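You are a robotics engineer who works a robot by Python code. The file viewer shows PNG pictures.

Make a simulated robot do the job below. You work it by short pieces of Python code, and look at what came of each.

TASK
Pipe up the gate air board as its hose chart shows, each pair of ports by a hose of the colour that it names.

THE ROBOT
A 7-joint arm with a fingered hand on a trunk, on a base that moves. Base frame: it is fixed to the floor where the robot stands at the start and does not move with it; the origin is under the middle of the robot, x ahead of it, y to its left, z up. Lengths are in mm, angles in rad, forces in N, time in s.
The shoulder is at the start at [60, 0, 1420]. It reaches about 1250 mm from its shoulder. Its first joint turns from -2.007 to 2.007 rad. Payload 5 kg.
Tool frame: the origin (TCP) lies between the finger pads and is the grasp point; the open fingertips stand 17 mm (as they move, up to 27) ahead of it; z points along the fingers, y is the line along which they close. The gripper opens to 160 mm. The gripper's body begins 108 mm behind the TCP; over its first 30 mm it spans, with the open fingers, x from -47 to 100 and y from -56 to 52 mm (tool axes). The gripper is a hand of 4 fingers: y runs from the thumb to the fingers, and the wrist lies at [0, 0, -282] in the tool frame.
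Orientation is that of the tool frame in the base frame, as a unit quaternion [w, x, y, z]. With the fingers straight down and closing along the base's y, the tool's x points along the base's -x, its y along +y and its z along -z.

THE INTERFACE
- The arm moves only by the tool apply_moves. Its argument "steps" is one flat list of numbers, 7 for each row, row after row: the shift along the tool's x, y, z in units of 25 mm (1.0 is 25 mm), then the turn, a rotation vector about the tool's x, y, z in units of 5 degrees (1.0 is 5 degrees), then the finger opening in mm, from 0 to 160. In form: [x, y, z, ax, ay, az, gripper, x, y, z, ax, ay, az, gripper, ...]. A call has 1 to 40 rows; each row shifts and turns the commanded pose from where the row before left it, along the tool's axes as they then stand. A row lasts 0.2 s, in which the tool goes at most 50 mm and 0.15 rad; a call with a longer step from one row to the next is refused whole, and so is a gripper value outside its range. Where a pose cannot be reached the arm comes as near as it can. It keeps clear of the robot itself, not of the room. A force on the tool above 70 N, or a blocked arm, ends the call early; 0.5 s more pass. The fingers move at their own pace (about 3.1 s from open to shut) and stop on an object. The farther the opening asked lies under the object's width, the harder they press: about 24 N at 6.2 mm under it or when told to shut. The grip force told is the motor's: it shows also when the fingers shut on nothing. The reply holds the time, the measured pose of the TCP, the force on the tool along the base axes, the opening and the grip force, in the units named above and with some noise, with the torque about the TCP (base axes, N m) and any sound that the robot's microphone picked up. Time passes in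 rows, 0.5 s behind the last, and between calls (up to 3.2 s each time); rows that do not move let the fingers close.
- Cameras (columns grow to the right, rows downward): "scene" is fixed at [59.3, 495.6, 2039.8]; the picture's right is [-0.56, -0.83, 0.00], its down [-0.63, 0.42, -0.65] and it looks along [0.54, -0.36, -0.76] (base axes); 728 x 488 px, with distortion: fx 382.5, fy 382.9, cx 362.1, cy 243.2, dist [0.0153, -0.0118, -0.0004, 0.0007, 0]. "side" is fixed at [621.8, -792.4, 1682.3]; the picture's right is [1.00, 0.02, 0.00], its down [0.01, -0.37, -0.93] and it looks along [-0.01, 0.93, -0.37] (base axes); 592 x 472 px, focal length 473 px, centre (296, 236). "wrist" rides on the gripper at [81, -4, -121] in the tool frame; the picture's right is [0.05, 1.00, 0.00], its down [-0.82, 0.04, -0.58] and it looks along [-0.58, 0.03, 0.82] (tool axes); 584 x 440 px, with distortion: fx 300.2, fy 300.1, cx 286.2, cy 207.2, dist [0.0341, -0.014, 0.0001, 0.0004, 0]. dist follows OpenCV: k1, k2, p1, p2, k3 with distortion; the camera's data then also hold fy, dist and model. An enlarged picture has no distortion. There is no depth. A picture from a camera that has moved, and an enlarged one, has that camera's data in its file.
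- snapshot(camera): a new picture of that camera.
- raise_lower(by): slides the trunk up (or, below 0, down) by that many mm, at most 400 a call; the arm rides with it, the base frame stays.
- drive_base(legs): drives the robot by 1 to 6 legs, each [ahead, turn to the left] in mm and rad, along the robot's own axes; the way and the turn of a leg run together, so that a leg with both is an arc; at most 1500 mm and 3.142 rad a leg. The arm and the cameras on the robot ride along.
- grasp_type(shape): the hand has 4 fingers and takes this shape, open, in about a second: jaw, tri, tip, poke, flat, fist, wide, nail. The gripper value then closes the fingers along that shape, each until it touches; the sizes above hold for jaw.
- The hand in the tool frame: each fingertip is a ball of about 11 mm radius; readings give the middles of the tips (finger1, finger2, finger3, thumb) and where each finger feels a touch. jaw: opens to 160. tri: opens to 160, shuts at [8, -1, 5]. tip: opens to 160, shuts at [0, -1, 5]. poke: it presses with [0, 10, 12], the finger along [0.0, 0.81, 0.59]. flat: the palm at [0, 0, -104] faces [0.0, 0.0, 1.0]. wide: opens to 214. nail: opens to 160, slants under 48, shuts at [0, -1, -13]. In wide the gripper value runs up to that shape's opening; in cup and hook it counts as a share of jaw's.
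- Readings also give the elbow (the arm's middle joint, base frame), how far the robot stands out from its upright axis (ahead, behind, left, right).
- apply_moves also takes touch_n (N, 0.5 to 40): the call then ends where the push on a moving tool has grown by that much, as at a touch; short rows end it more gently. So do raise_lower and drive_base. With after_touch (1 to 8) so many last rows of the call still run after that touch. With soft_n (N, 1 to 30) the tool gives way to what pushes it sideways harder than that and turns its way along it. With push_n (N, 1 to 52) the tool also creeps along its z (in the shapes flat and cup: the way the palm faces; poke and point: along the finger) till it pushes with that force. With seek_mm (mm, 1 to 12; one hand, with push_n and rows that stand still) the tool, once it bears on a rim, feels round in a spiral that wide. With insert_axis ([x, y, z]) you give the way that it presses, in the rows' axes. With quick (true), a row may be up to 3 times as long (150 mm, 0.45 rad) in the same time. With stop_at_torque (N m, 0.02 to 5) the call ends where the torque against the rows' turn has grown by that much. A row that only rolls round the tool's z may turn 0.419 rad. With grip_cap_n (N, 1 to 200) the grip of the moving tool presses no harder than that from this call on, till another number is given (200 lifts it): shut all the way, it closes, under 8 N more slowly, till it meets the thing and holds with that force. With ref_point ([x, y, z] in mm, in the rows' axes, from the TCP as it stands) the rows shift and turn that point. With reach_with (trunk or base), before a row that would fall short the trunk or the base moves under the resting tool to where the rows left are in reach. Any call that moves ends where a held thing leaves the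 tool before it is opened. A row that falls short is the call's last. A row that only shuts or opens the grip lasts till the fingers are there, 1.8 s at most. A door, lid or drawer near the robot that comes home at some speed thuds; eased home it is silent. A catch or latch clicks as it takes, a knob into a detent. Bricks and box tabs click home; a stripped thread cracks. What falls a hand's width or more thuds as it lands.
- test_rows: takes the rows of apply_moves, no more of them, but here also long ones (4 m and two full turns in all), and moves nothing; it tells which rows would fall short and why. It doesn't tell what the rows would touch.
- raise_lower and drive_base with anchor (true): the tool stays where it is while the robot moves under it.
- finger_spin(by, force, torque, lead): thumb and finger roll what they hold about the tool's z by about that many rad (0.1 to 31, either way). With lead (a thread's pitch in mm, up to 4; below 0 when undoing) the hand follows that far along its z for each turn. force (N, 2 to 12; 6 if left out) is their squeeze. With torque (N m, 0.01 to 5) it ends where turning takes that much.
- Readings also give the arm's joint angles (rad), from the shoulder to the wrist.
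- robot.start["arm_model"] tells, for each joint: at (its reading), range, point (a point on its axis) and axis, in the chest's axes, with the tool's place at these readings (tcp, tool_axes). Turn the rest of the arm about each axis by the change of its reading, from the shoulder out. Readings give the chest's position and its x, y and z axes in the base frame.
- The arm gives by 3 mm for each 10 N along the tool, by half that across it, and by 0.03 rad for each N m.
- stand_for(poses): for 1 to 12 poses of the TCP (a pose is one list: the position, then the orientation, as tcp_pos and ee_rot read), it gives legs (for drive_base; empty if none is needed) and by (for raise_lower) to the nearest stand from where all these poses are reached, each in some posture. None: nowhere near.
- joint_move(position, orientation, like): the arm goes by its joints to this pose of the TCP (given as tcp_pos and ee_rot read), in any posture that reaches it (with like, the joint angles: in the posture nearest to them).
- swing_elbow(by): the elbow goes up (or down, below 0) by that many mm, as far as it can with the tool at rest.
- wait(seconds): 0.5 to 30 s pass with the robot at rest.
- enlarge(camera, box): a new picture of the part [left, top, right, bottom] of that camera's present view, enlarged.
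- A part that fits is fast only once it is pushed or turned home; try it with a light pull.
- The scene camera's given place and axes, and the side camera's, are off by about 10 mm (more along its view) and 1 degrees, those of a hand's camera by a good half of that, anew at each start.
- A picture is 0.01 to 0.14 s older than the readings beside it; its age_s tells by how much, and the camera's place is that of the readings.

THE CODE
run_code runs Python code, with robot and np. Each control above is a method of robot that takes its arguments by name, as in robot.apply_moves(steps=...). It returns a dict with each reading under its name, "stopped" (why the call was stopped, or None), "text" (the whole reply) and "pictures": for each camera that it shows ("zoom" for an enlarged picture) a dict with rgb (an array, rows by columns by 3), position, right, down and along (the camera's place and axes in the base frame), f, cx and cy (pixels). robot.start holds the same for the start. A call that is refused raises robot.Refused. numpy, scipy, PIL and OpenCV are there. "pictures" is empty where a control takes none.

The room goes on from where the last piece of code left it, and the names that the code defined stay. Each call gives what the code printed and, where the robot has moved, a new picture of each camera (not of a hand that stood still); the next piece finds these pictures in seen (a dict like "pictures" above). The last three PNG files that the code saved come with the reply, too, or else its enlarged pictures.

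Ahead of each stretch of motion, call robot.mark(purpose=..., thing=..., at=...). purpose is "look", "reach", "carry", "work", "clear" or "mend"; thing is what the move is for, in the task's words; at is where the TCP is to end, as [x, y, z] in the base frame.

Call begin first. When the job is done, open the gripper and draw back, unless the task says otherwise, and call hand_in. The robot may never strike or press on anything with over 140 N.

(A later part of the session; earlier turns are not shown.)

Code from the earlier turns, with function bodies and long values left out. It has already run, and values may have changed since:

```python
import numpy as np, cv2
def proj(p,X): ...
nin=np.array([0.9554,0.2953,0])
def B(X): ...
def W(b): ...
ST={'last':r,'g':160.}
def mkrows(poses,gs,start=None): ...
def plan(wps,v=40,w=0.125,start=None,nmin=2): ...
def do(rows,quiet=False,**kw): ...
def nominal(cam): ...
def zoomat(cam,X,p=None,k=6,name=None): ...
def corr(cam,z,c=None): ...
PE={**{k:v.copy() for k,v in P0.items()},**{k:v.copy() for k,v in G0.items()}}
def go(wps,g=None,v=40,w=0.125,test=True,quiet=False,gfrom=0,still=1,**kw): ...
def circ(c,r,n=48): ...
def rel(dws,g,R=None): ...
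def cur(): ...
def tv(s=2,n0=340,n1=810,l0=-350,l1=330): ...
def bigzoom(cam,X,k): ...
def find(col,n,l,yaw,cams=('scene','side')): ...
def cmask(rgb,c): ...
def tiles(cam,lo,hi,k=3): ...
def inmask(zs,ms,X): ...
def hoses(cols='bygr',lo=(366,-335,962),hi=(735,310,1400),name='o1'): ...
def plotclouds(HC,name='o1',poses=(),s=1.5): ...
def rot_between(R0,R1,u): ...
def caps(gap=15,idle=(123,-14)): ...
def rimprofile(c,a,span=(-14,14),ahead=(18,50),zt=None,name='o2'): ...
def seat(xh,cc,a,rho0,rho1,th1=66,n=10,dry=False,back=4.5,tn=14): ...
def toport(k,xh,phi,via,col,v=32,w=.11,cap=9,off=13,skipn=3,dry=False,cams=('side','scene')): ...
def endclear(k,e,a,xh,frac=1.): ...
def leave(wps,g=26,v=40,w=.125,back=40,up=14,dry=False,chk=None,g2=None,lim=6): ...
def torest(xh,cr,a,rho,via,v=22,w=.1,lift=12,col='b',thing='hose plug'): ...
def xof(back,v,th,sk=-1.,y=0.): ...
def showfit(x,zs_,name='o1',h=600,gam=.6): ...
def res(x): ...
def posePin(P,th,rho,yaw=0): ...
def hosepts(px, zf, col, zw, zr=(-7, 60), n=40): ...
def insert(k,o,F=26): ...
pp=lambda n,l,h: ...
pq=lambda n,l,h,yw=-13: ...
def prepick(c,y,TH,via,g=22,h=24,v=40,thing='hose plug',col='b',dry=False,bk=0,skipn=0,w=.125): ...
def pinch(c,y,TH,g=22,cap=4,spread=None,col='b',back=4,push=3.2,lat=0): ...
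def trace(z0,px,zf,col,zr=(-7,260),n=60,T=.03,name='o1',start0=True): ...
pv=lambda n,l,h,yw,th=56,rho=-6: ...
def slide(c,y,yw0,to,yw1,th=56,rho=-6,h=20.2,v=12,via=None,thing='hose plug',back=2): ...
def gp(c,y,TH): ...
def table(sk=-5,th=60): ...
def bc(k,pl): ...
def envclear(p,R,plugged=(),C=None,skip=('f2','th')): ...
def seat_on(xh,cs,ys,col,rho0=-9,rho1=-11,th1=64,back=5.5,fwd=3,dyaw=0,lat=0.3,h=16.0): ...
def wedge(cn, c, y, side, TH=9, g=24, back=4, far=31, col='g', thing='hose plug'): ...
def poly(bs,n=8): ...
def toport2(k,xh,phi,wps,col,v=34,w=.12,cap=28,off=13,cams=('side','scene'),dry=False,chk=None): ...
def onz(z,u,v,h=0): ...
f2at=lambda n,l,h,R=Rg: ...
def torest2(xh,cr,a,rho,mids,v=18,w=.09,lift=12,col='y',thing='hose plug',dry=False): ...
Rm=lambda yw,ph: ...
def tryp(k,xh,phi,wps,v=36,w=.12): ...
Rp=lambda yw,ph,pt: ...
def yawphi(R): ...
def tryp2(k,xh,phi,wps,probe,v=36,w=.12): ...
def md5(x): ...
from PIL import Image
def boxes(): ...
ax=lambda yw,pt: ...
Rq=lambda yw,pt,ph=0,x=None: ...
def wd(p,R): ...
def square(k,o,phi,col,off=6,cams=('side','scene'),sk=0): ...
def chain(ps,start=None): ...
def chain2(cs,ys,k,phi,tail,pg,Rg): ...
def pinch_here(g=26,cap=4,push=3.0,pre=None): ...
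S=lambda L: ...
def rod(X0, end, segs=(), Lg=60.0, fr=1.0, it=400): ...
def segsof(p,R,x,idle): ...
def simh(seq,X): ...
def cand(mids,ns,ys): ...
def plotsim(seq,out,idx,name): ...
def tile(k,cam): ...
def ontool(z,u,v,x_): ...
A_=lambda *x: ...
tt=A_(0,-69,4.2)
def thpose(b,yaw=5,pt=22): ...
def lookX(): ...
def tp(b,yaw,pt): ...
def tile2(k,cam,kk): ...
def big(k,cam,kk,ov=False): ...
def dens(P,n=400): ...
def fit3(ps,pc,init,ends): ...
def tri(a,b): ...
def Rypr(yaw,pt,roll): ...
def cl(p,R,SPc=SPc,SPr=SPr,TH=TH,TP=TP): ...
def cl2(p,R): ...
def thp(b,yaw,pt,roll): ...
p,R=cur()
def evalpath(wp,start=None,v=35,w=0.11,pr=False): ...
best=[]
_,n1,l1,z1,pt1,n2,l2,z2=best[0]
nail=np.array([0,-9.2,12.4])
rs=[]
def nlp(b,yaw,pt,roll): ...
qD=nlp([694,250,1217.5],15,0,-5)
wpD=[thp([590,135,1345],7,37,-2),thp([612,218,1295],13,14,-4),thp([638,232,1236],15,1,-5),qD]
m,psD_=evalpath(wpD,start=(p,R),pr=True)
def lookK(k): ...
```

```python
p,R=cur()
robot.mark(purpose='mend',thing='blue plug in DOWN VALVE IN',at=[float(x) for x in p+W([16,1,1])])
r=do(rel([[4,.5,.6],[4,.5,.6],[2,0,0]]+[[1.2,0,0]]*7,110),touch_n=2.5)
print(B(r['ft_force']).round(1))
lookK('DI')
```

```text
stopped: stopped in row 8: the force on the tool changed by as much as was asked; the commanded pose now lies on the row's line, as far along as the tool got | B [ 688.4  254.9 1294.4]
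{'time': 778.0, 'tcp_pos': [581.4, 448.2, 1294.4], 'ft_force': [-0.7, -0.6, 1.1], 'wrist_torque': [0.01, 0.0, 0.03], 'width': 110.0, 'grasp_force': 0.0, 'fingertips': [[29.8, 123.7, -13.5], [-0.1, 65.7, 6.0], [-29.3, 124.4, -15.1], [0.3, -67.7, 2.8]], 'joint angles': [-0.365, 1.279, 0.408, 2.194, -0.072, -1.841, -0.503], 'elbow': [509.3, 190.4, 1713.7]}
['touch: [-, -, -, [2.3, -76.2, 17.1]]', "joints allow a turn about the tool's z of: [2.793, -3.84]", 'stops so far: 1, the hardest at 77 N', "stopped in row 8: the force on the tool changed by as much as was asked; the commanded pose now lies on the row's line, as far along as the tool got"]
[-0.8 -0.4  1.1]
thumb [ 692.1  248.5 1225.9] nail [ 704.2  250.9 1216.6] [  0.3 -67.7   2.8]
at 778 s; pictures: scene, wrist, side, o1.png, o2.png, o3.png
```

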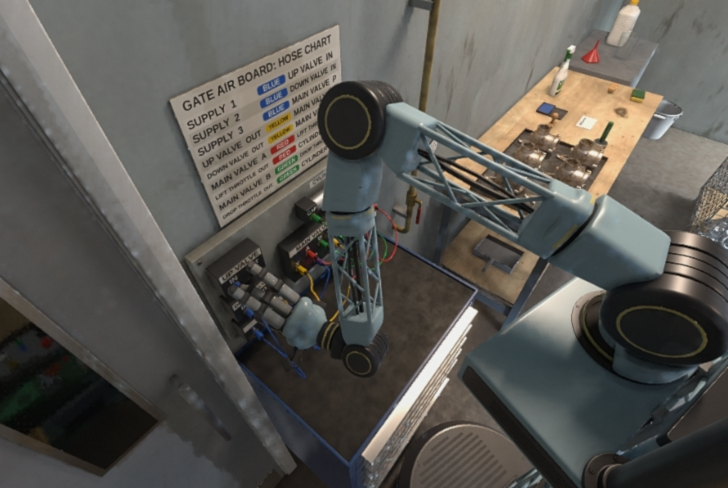

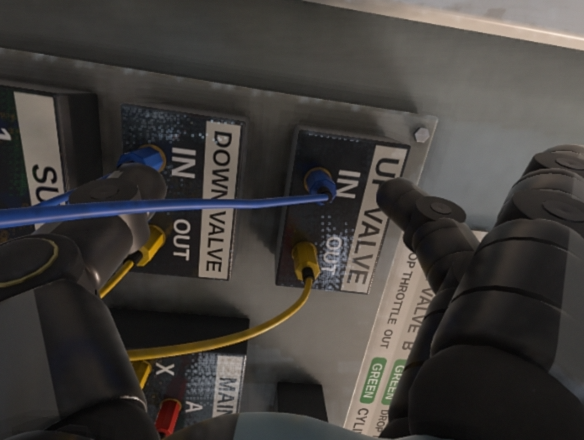

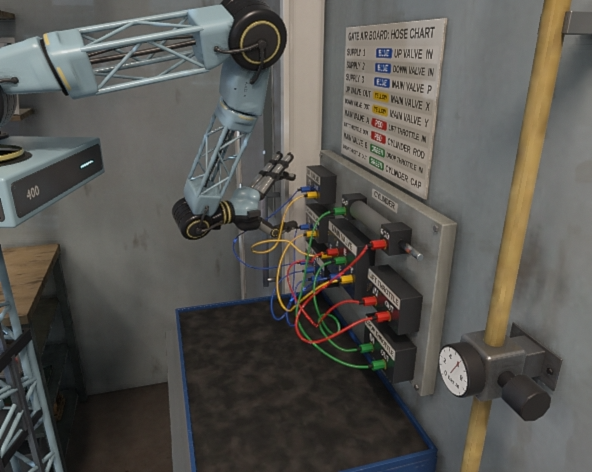

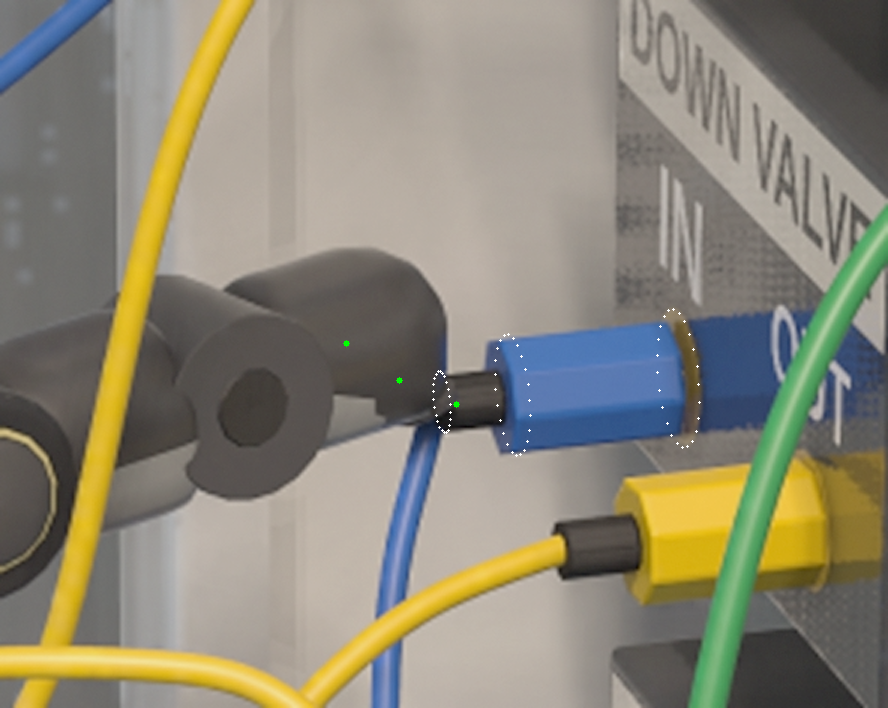

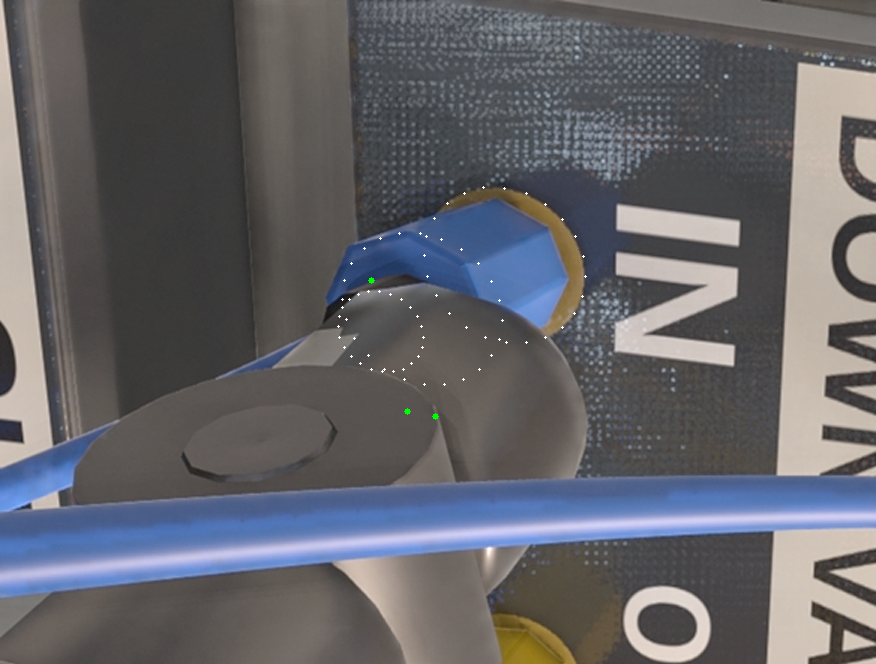

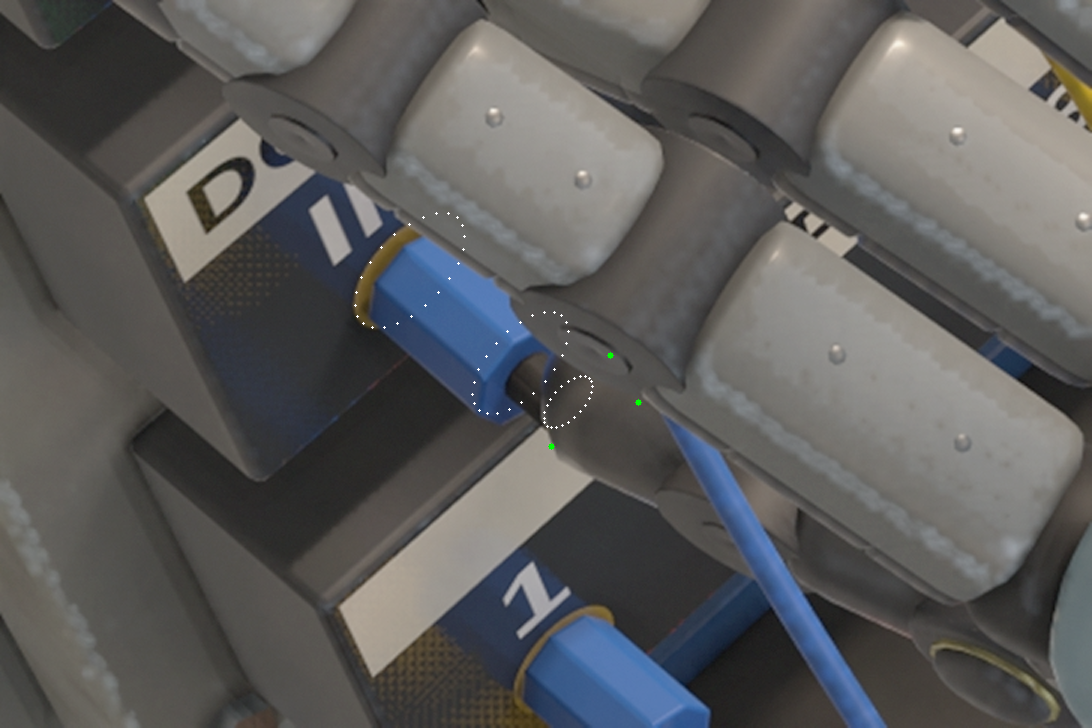

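```python
p,R=cur()
r=do(rel([[0,0,-1.3],[0,0,-.9]]+[[0,0,0]]*7,110),push_n=15,insert_axis=[float(x) for x in R.T@nin])
print(B(r['ft_force']).round(1),[l for l in r['text'].split('\n') if 'heard' in l])
lookK('DI')
```

```text
stopped: None | B [ 700.6  254.  1294.3]
{'time': 780.1, 'tcp_pos': [593.3, 451.0, 1294.3], 'ft_force': [-12.4, -6.1, 7.6], 'wrist_torque': [-0.44, 0.81, -0.12], 'width': 110.3, 'grasp_force': 0.0, 'fingertips': [[29.8, 123.7, -13.5], [-0.1, 65.7, 6.0], [-29.3, 124.4, -15.1], [0.1, -67.4, 3.7]], 'joint angles': [-0.354, 1.262, 0.414, 2.182, -0.059, -1.784, -0.497], 'elbow': [509.9, 183.5, 1723.9]}
['mean force: [-10.18, -4.72, 5.17]', 'touch: [-, -, -, [-1.7, -75.3, 16.6]]', "joints allow a turn about the tool's z of: [2.793, -3.84]", 'stops so far: 1, the hardest at 77 N']
[-13.7  -2.1   7.6] []
thumb [ 701.7  248.6 1225.4] nail [ 713.6  251.  1215.8] [  0.1 -67.4   3.7]
at 780 s; pictures: scene, wrist, side, o1.png, o2.png, o3.png
```

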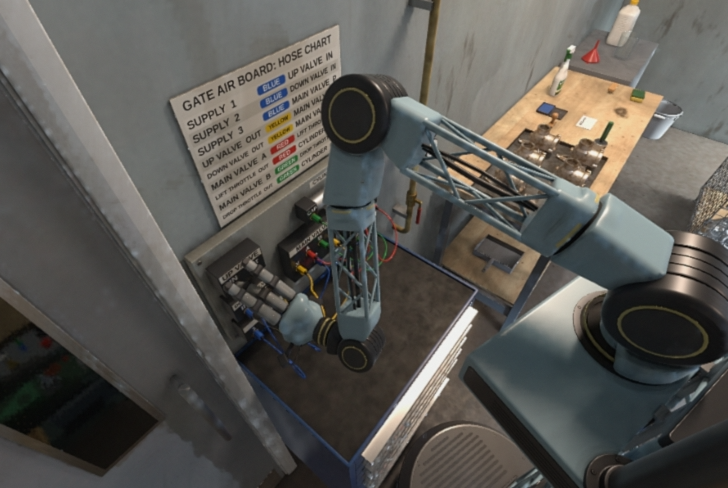

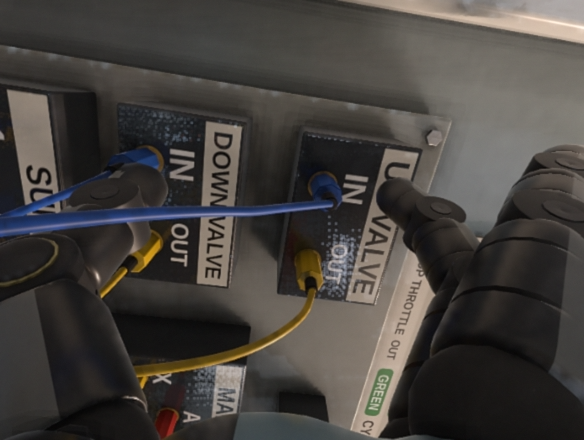

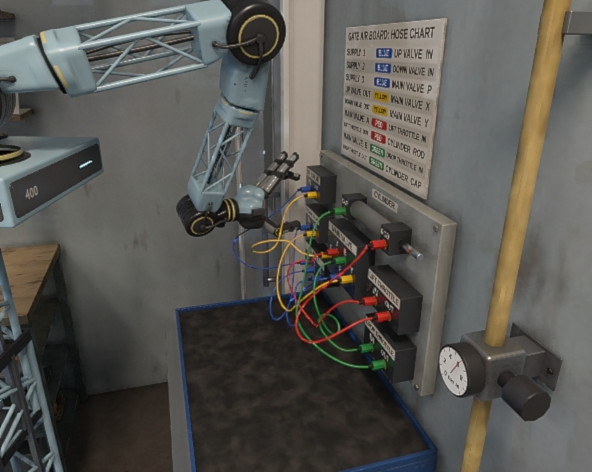

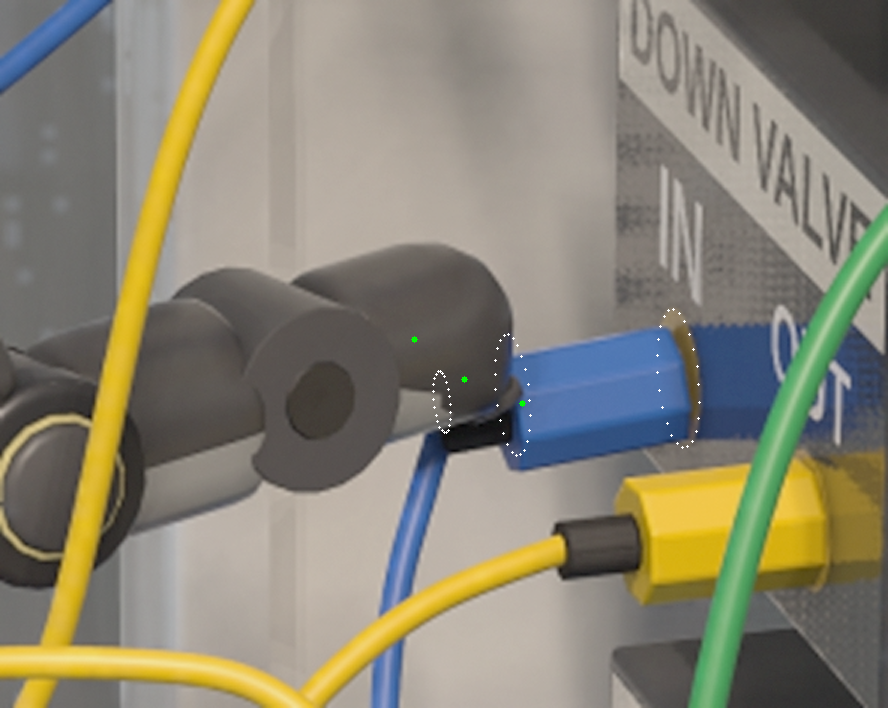

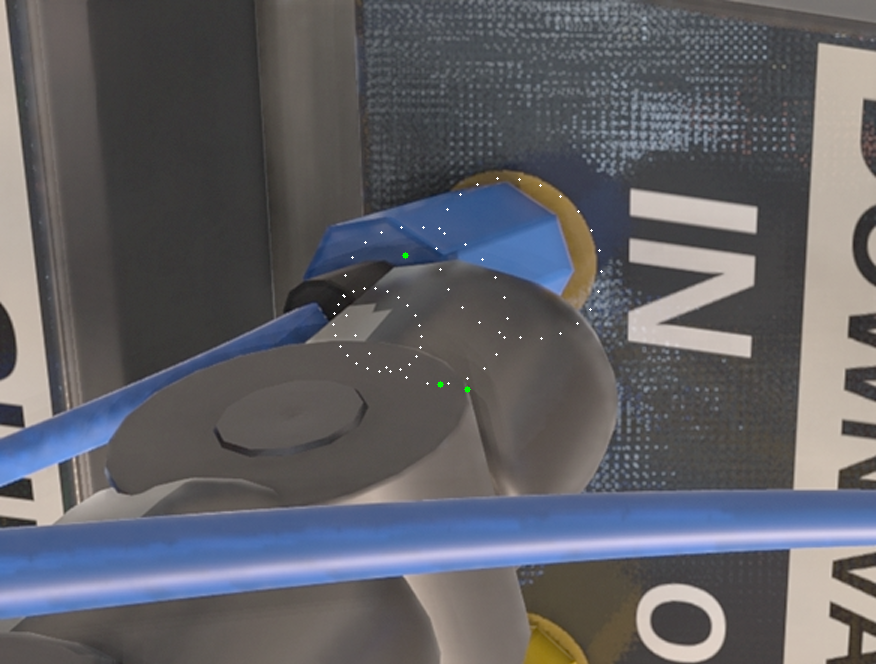

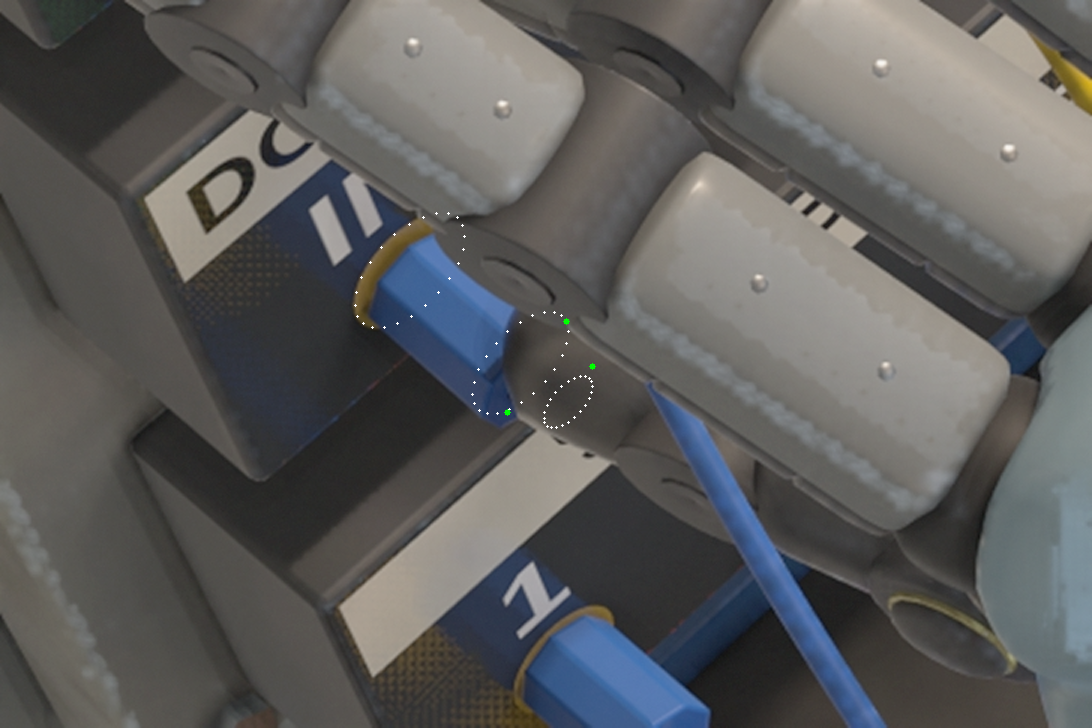

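```python
p,R=cur()
r=do(rel([[0,-.4,1.0]]*4+[[0,0,0]]*5,110),push_n=15,insert_axis=[float(x) for x in R.T@nin])
print(B(r['ft_force']).round(1),[l for l in r['text'].split('\n') if 'heard' in l])
lookK('DI')
```

```text
stopped: None | B [ 702.7  251.  1297. ]
{'time': 782.5, 'tcp_pos': [596.2, 448.7, 1297.0], 'ft_force': [-11.9, -3.7, 3.8], 'wrist_torque': [-0.35, 0.99, -0.02], 'width': 110.8, 'grasp_force': 0.2, 'fingertips': [[29.8, 123.7, -13.5], [-0.1, 65.7, 6.0], [-29.3, 124.4, -15.1], [0.1, -69.5, 2.4]], 'joint angles': [-0.347, 1.251, 0.415, 2.187, -0.061, -1.77, -0.492], 'elbow': [510.2, 180.9, 1732.0]}
['mean force: [-14.08, -5.16, 5.12]', 'touch: [-, -, -, [-0.5, -78.2, 13.1]]', "joints allow a turn about the tool's z of: [2.793, -4.014]", 'stops so far: 1, the hardest at 77 N']
[-12.5   0.    3.8] []
thumb [ 701.4  245.8 1227.4] nail [ 713.2  248.2 1217.7] [  0.1 -69.5   2.4]
at 782 s; pictures: scene, wrist, side, o1.png, o2.png, o3.png
```

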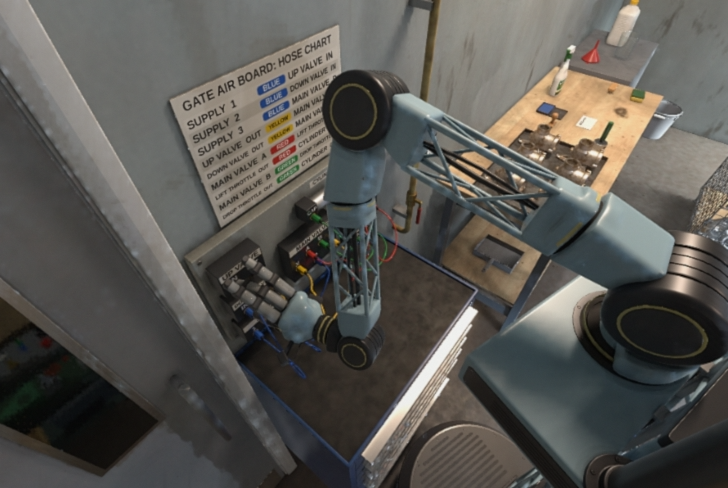

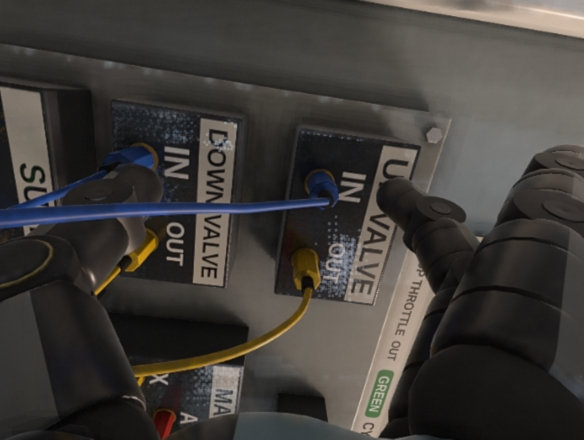

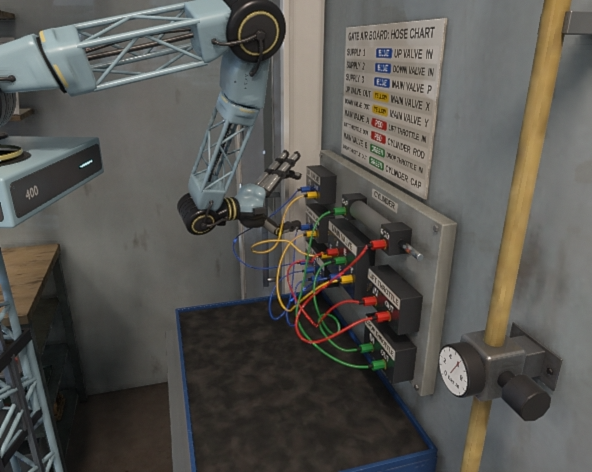

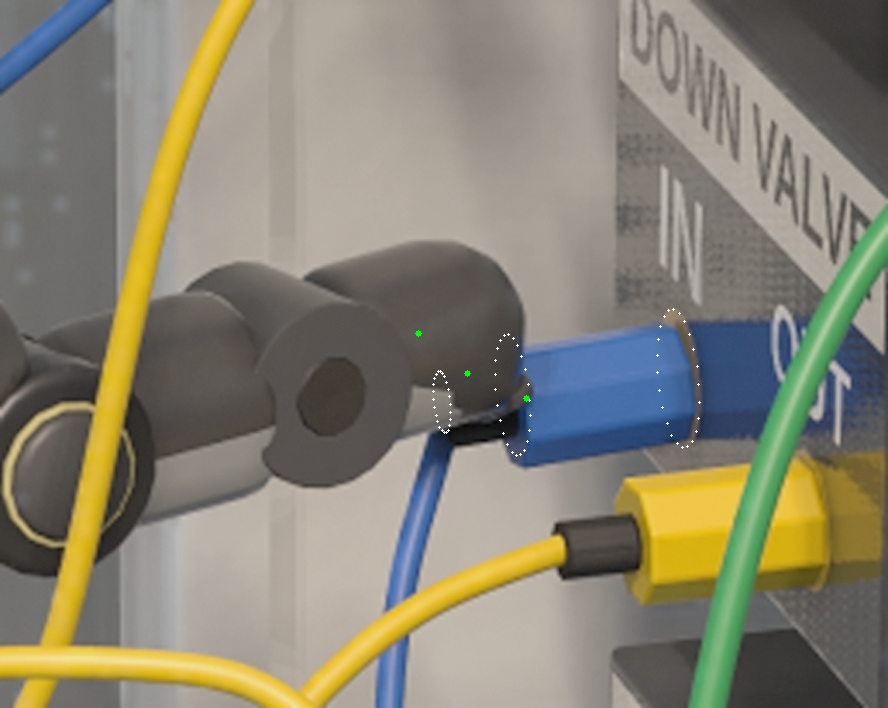

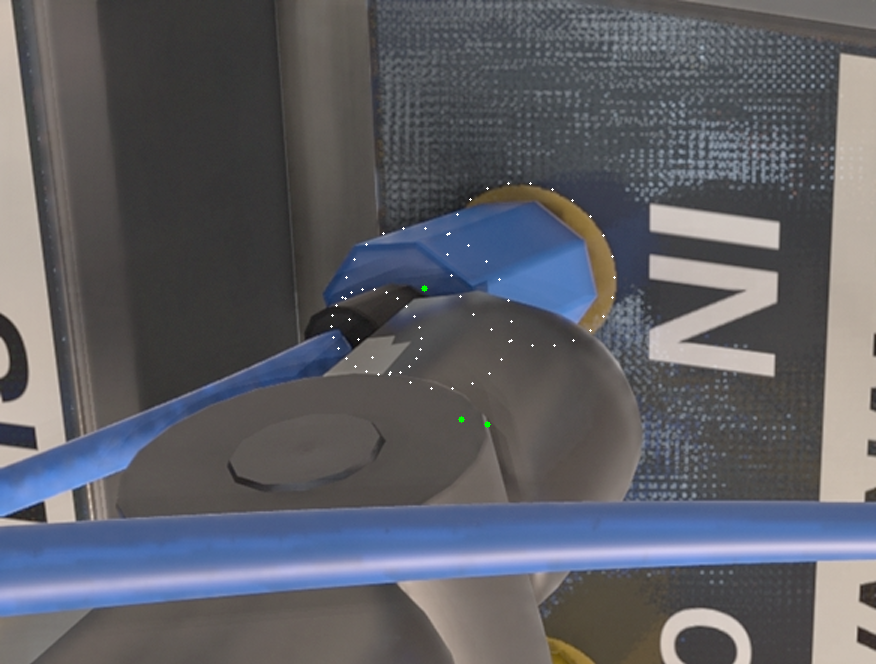

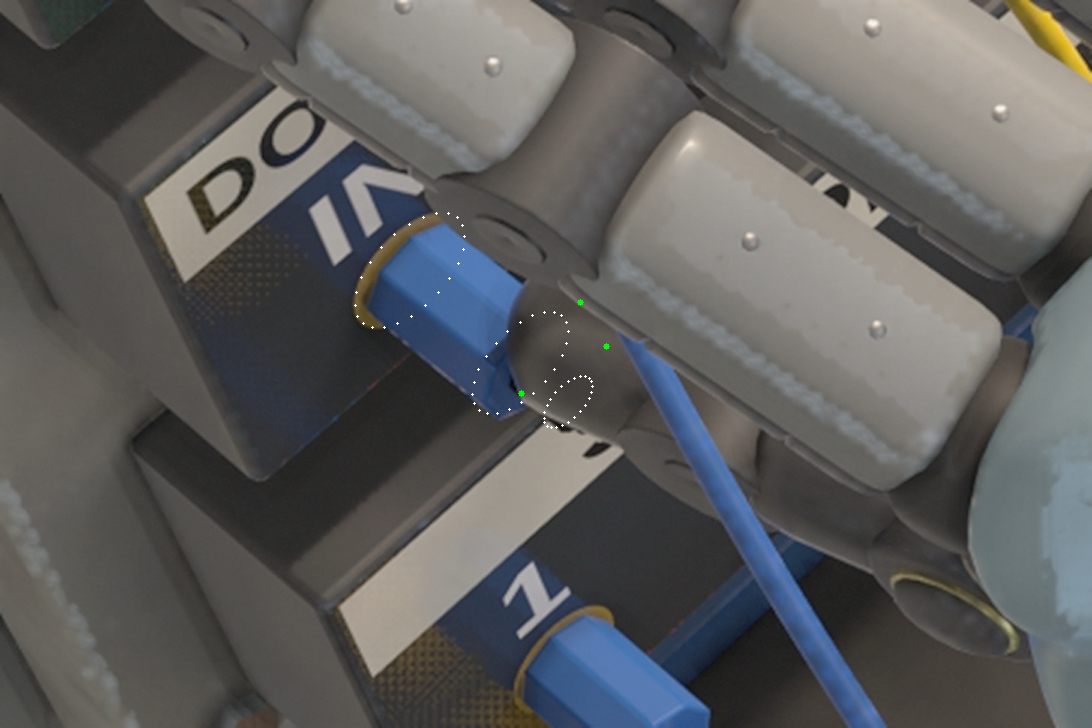

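```python
p,R=cur()
r=do(rel([[0,0,1.0]]*3+[[0,0,0]]*4,110),push_n=15,insert_axis=[float(x) for x in R.T@nin])
print(B(r['ft_force']).round(1),[l for l in r['text'].split('\n') if 'heard' in l])
lookK('DI')
```

```text
stopped: None | B [ 702.6  251.1 1299.6]
{'time': 784.4, 'tcp_pos': [596.1, 448.8, 1299.6], 'ft_force': [-12.0, -5.0, 1.2], 'wrist_torque': [-0.34, 0.95, -0.06], 'width': 110.0, 'grasp_force': 0.1, 'fingertips': [[29.8, 123.7, -13.5], [-0.1, 65.7, 6.0], [-29.3, 124.4, -15.1], [0.1, -68.8, 4.2]], 'joint angles': [-0.346, 1.244, 0.415, 2.19, -0.059, -1.768, -0.492], 'elbow': [509.4, 180.1, 1732.6]}
['mean force: [-13.34, -4.93, 1.89]', 'touch: [-, -, -, [1.4, -76.2, 16.8]]', "joints allow a turn about the tool's z of: [2.793, -4.014]", 'stops so far: 1, the hardest at 77 N']
[-12.9  -1.2   1.2] []
thumb [ 704.1  244.4 1230.5] nail [ 715.9  246.8 1220.8] [  0.1 -68.8   4.2]
at 784 s; pictures: scene, wrist, side, o1.png, o2.png, o3.png
```

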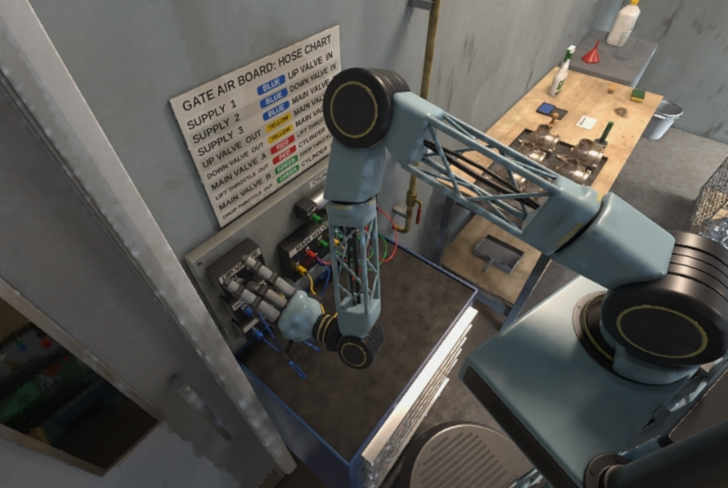

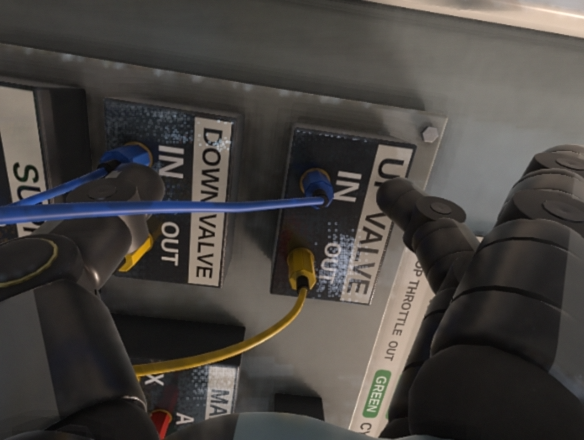

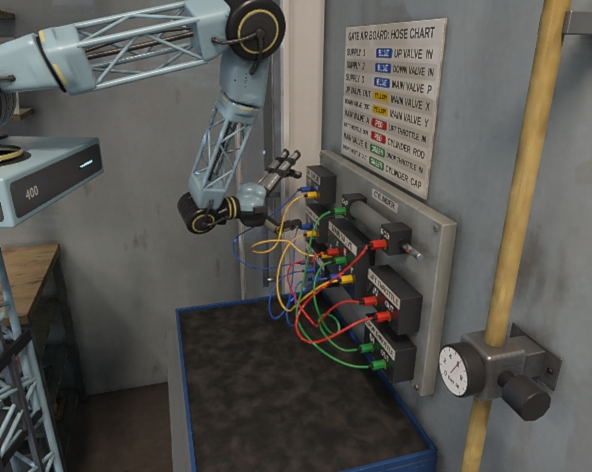

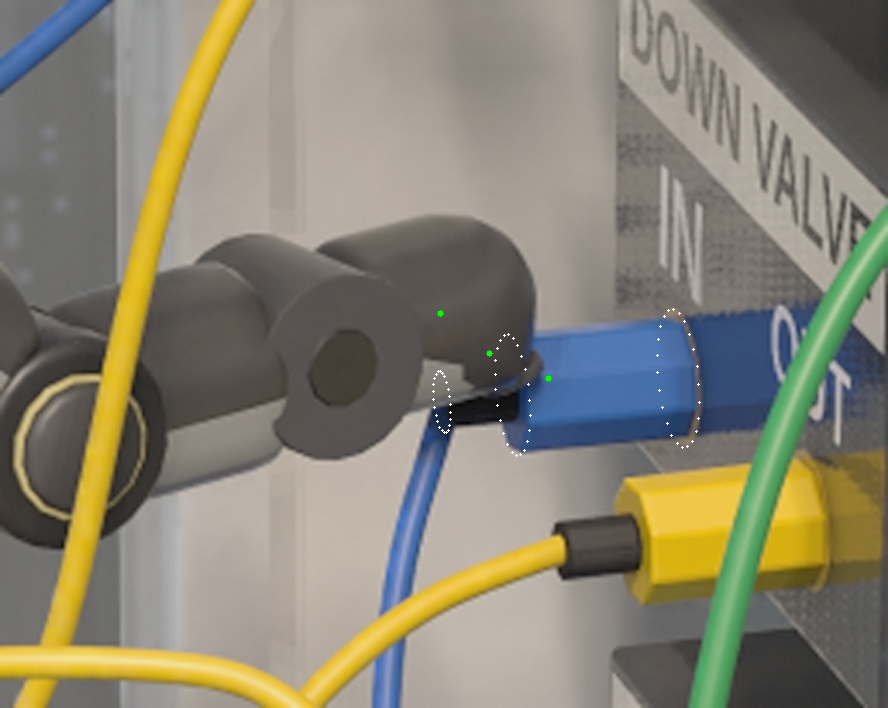

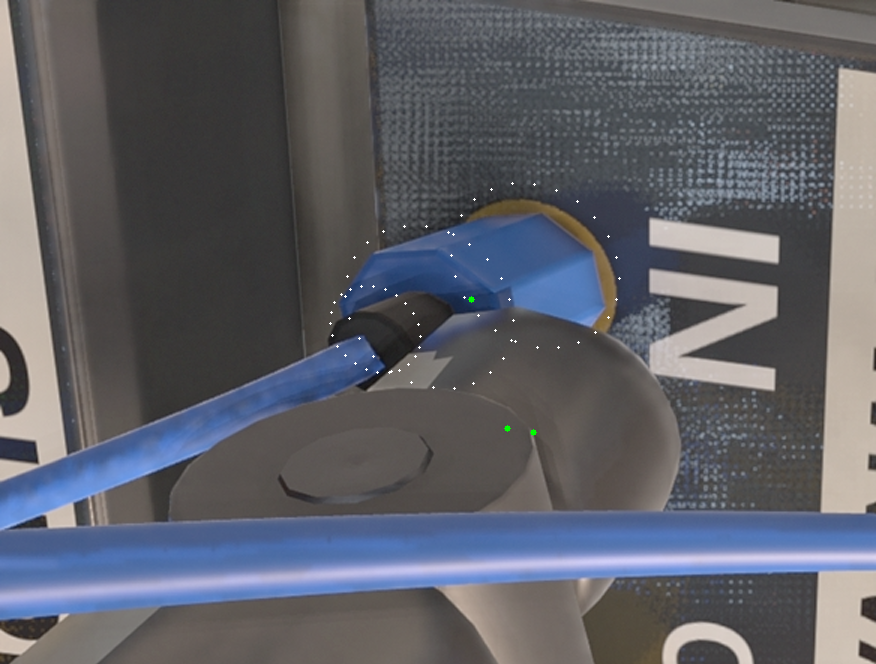

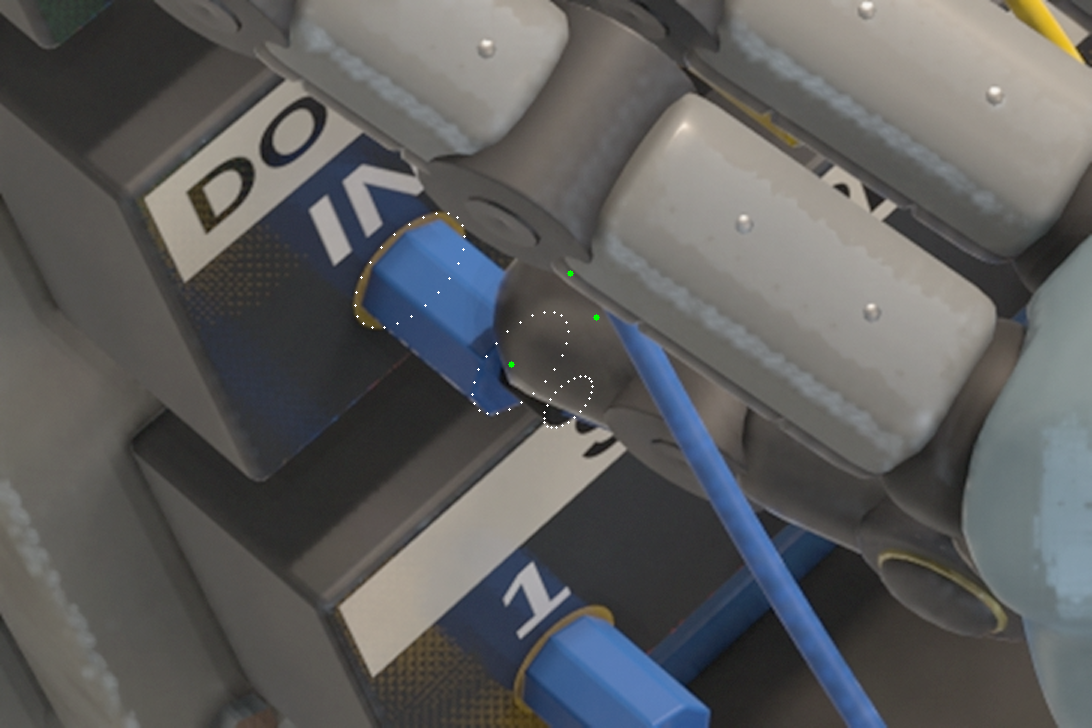

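```python
RD=qD[1];st=(W([706,251.5,1299.3]),RD)
print('thumb cmd',B(st[0]+RD@tt).round(1))
first=[(st[0]+W([-4,0,1.2]),RD),(st[0]+W([-11,-1,3]),RD)]
wpE=[thp([655,235,1238],15,1,-5),thp([612,218,1297],13,16,-4),thp([560,200,1375],10,46,-2)]
m,pe=evalpath(wpE,start=first[-1],v=32,w=0.1,pr=True);print(m)
pe=first+pe+[pe[-1]]
rows=mkrows(pe,[110]*len(pe),start=st)
t=robot.test_rows(steps=rows)['text'];print(t)
if t.startswith('every row') and m>12:
    robot.mark(purpose='clear',thing='gate air board',at=[float(x) for x in wpE[-1][0]])
    r=do(rows);print([l for l in r['text'].split('\n') if 'heard' in l])
    T=[big(k,'side',14,True) for k in ('UI','DI','S2','UO','DO','X')]
    Image.fromarray(np.vstack([np.hstack(T[:3]),np.hstack(T[3:])])).save('o1.png')
```

```text
thumb cmd [ 711.6  246.8 1230.6]
[ 690.  244. 1234.] 506 33.1 f2/plug 20.4 th
[ 663.  238. 1236.] 482 52.9 f2/plug 19.9 th
[ 641.  230. 1248.] 450 69.3 f2/plug 19.9 th
[ 624.  223. 1276.] 413 82.0 f2/up 28.8 th
[ 610.  217. 1300.] 389 85.8 f1/frame 42.0 th
[ 597.  212. 1318.] 376 84.1 f1/frame 57.8 th
[ 585.  208. 1336.] 372 82.9 f1/frame 74.9 th
[ 574.  204. 1352.] 377 82.0 f1/frame 91.6 th
[ 566.  202. 1366.] 390 81.5 f1/frame 106.3 th
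[ 561.  200. 1373.] 401 81.2 f1/frame 113.7 th
[ 560.  200. 1375.] 405 81.2 f1/frame 115.9 th
18.897025263793104
every row is in reach
fingertips at the last pose, as now bent (base frame): [[573.0, 451.0, 1520.0], [564.0, 409.0, 1468.0], [602.0, 398.0, 1525.0], [479.0, 360.0, 1377.0]]
stopped: None | B [ 610.4  212.4 1427.3]
{'time': 787.4, 'tcp_pos': [519.6, 384.4, 1427.3], 'ft_force': [0.1, 0.9, -0.4], 'wrist_torque': [0.0, -0.02, 0.0], 'width': 109.5, 'grasp_force': 0.1, 'fingertips': [[29.8, 123.7, -13.5], [-0.1, 65.7, 6.0], [-29.3, 124.4, -15.1], [0.1, -68.8, 4.2]], 'joint angles': [-0.068, 0.536, 0.829, 2.445, 0.841, -0.721, -0.775], 'elbow': [336.9, 54.3, 2023.5]}
["joints allow a turn about the tool's z of: [4.712, -4.189]", 'stops so far: 1, the hardest at 77 N']
[]
at 787 s; pictures: scene, wrist, side, o1.png
```

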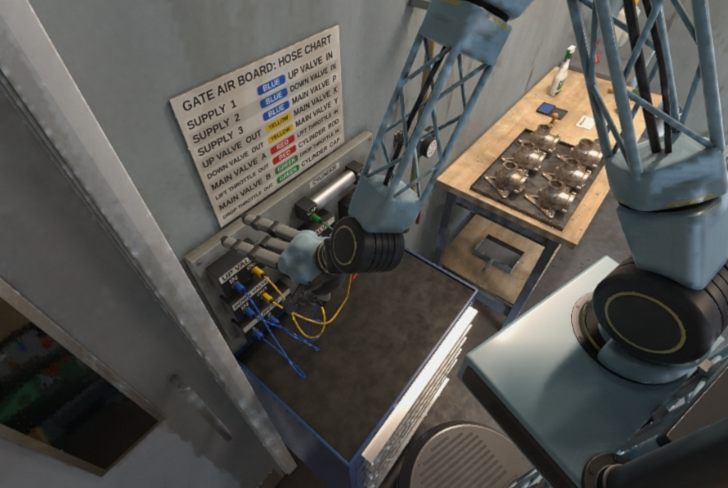

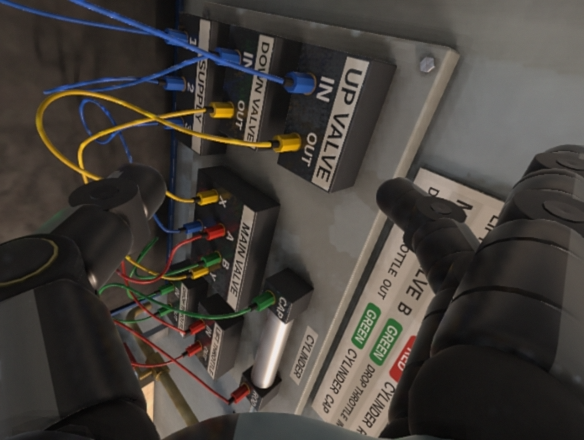

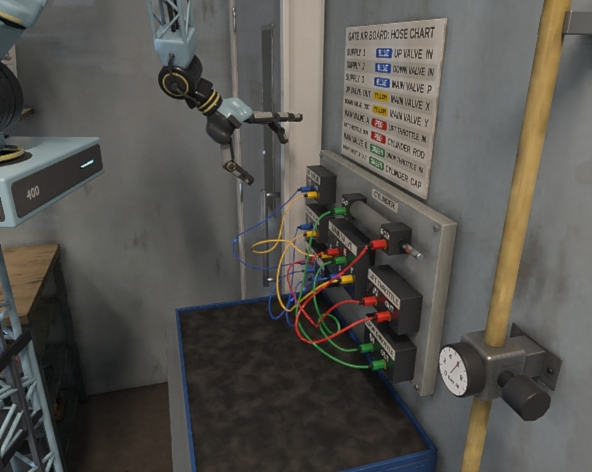

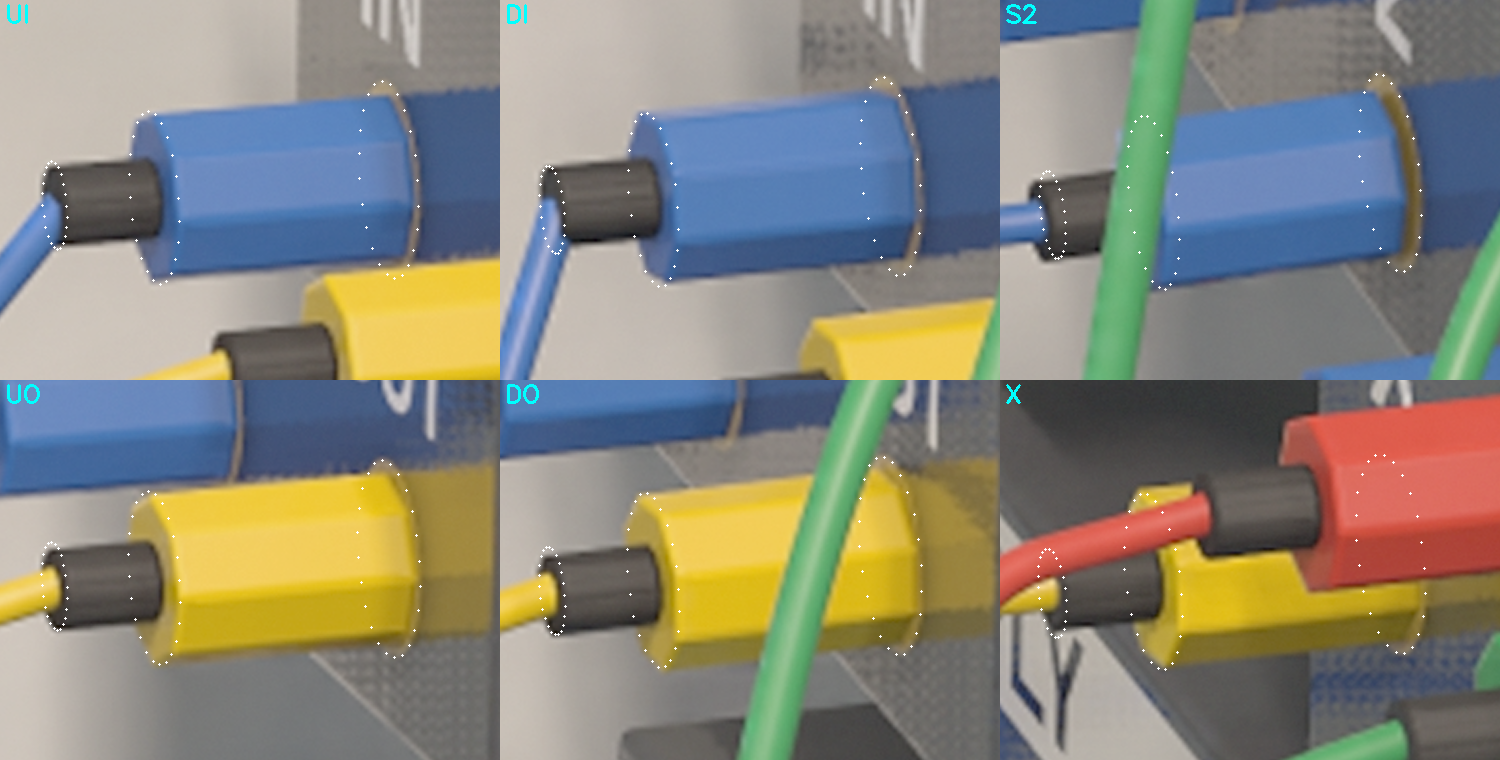

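Request:
hand_in()

```text
Handed in.
```

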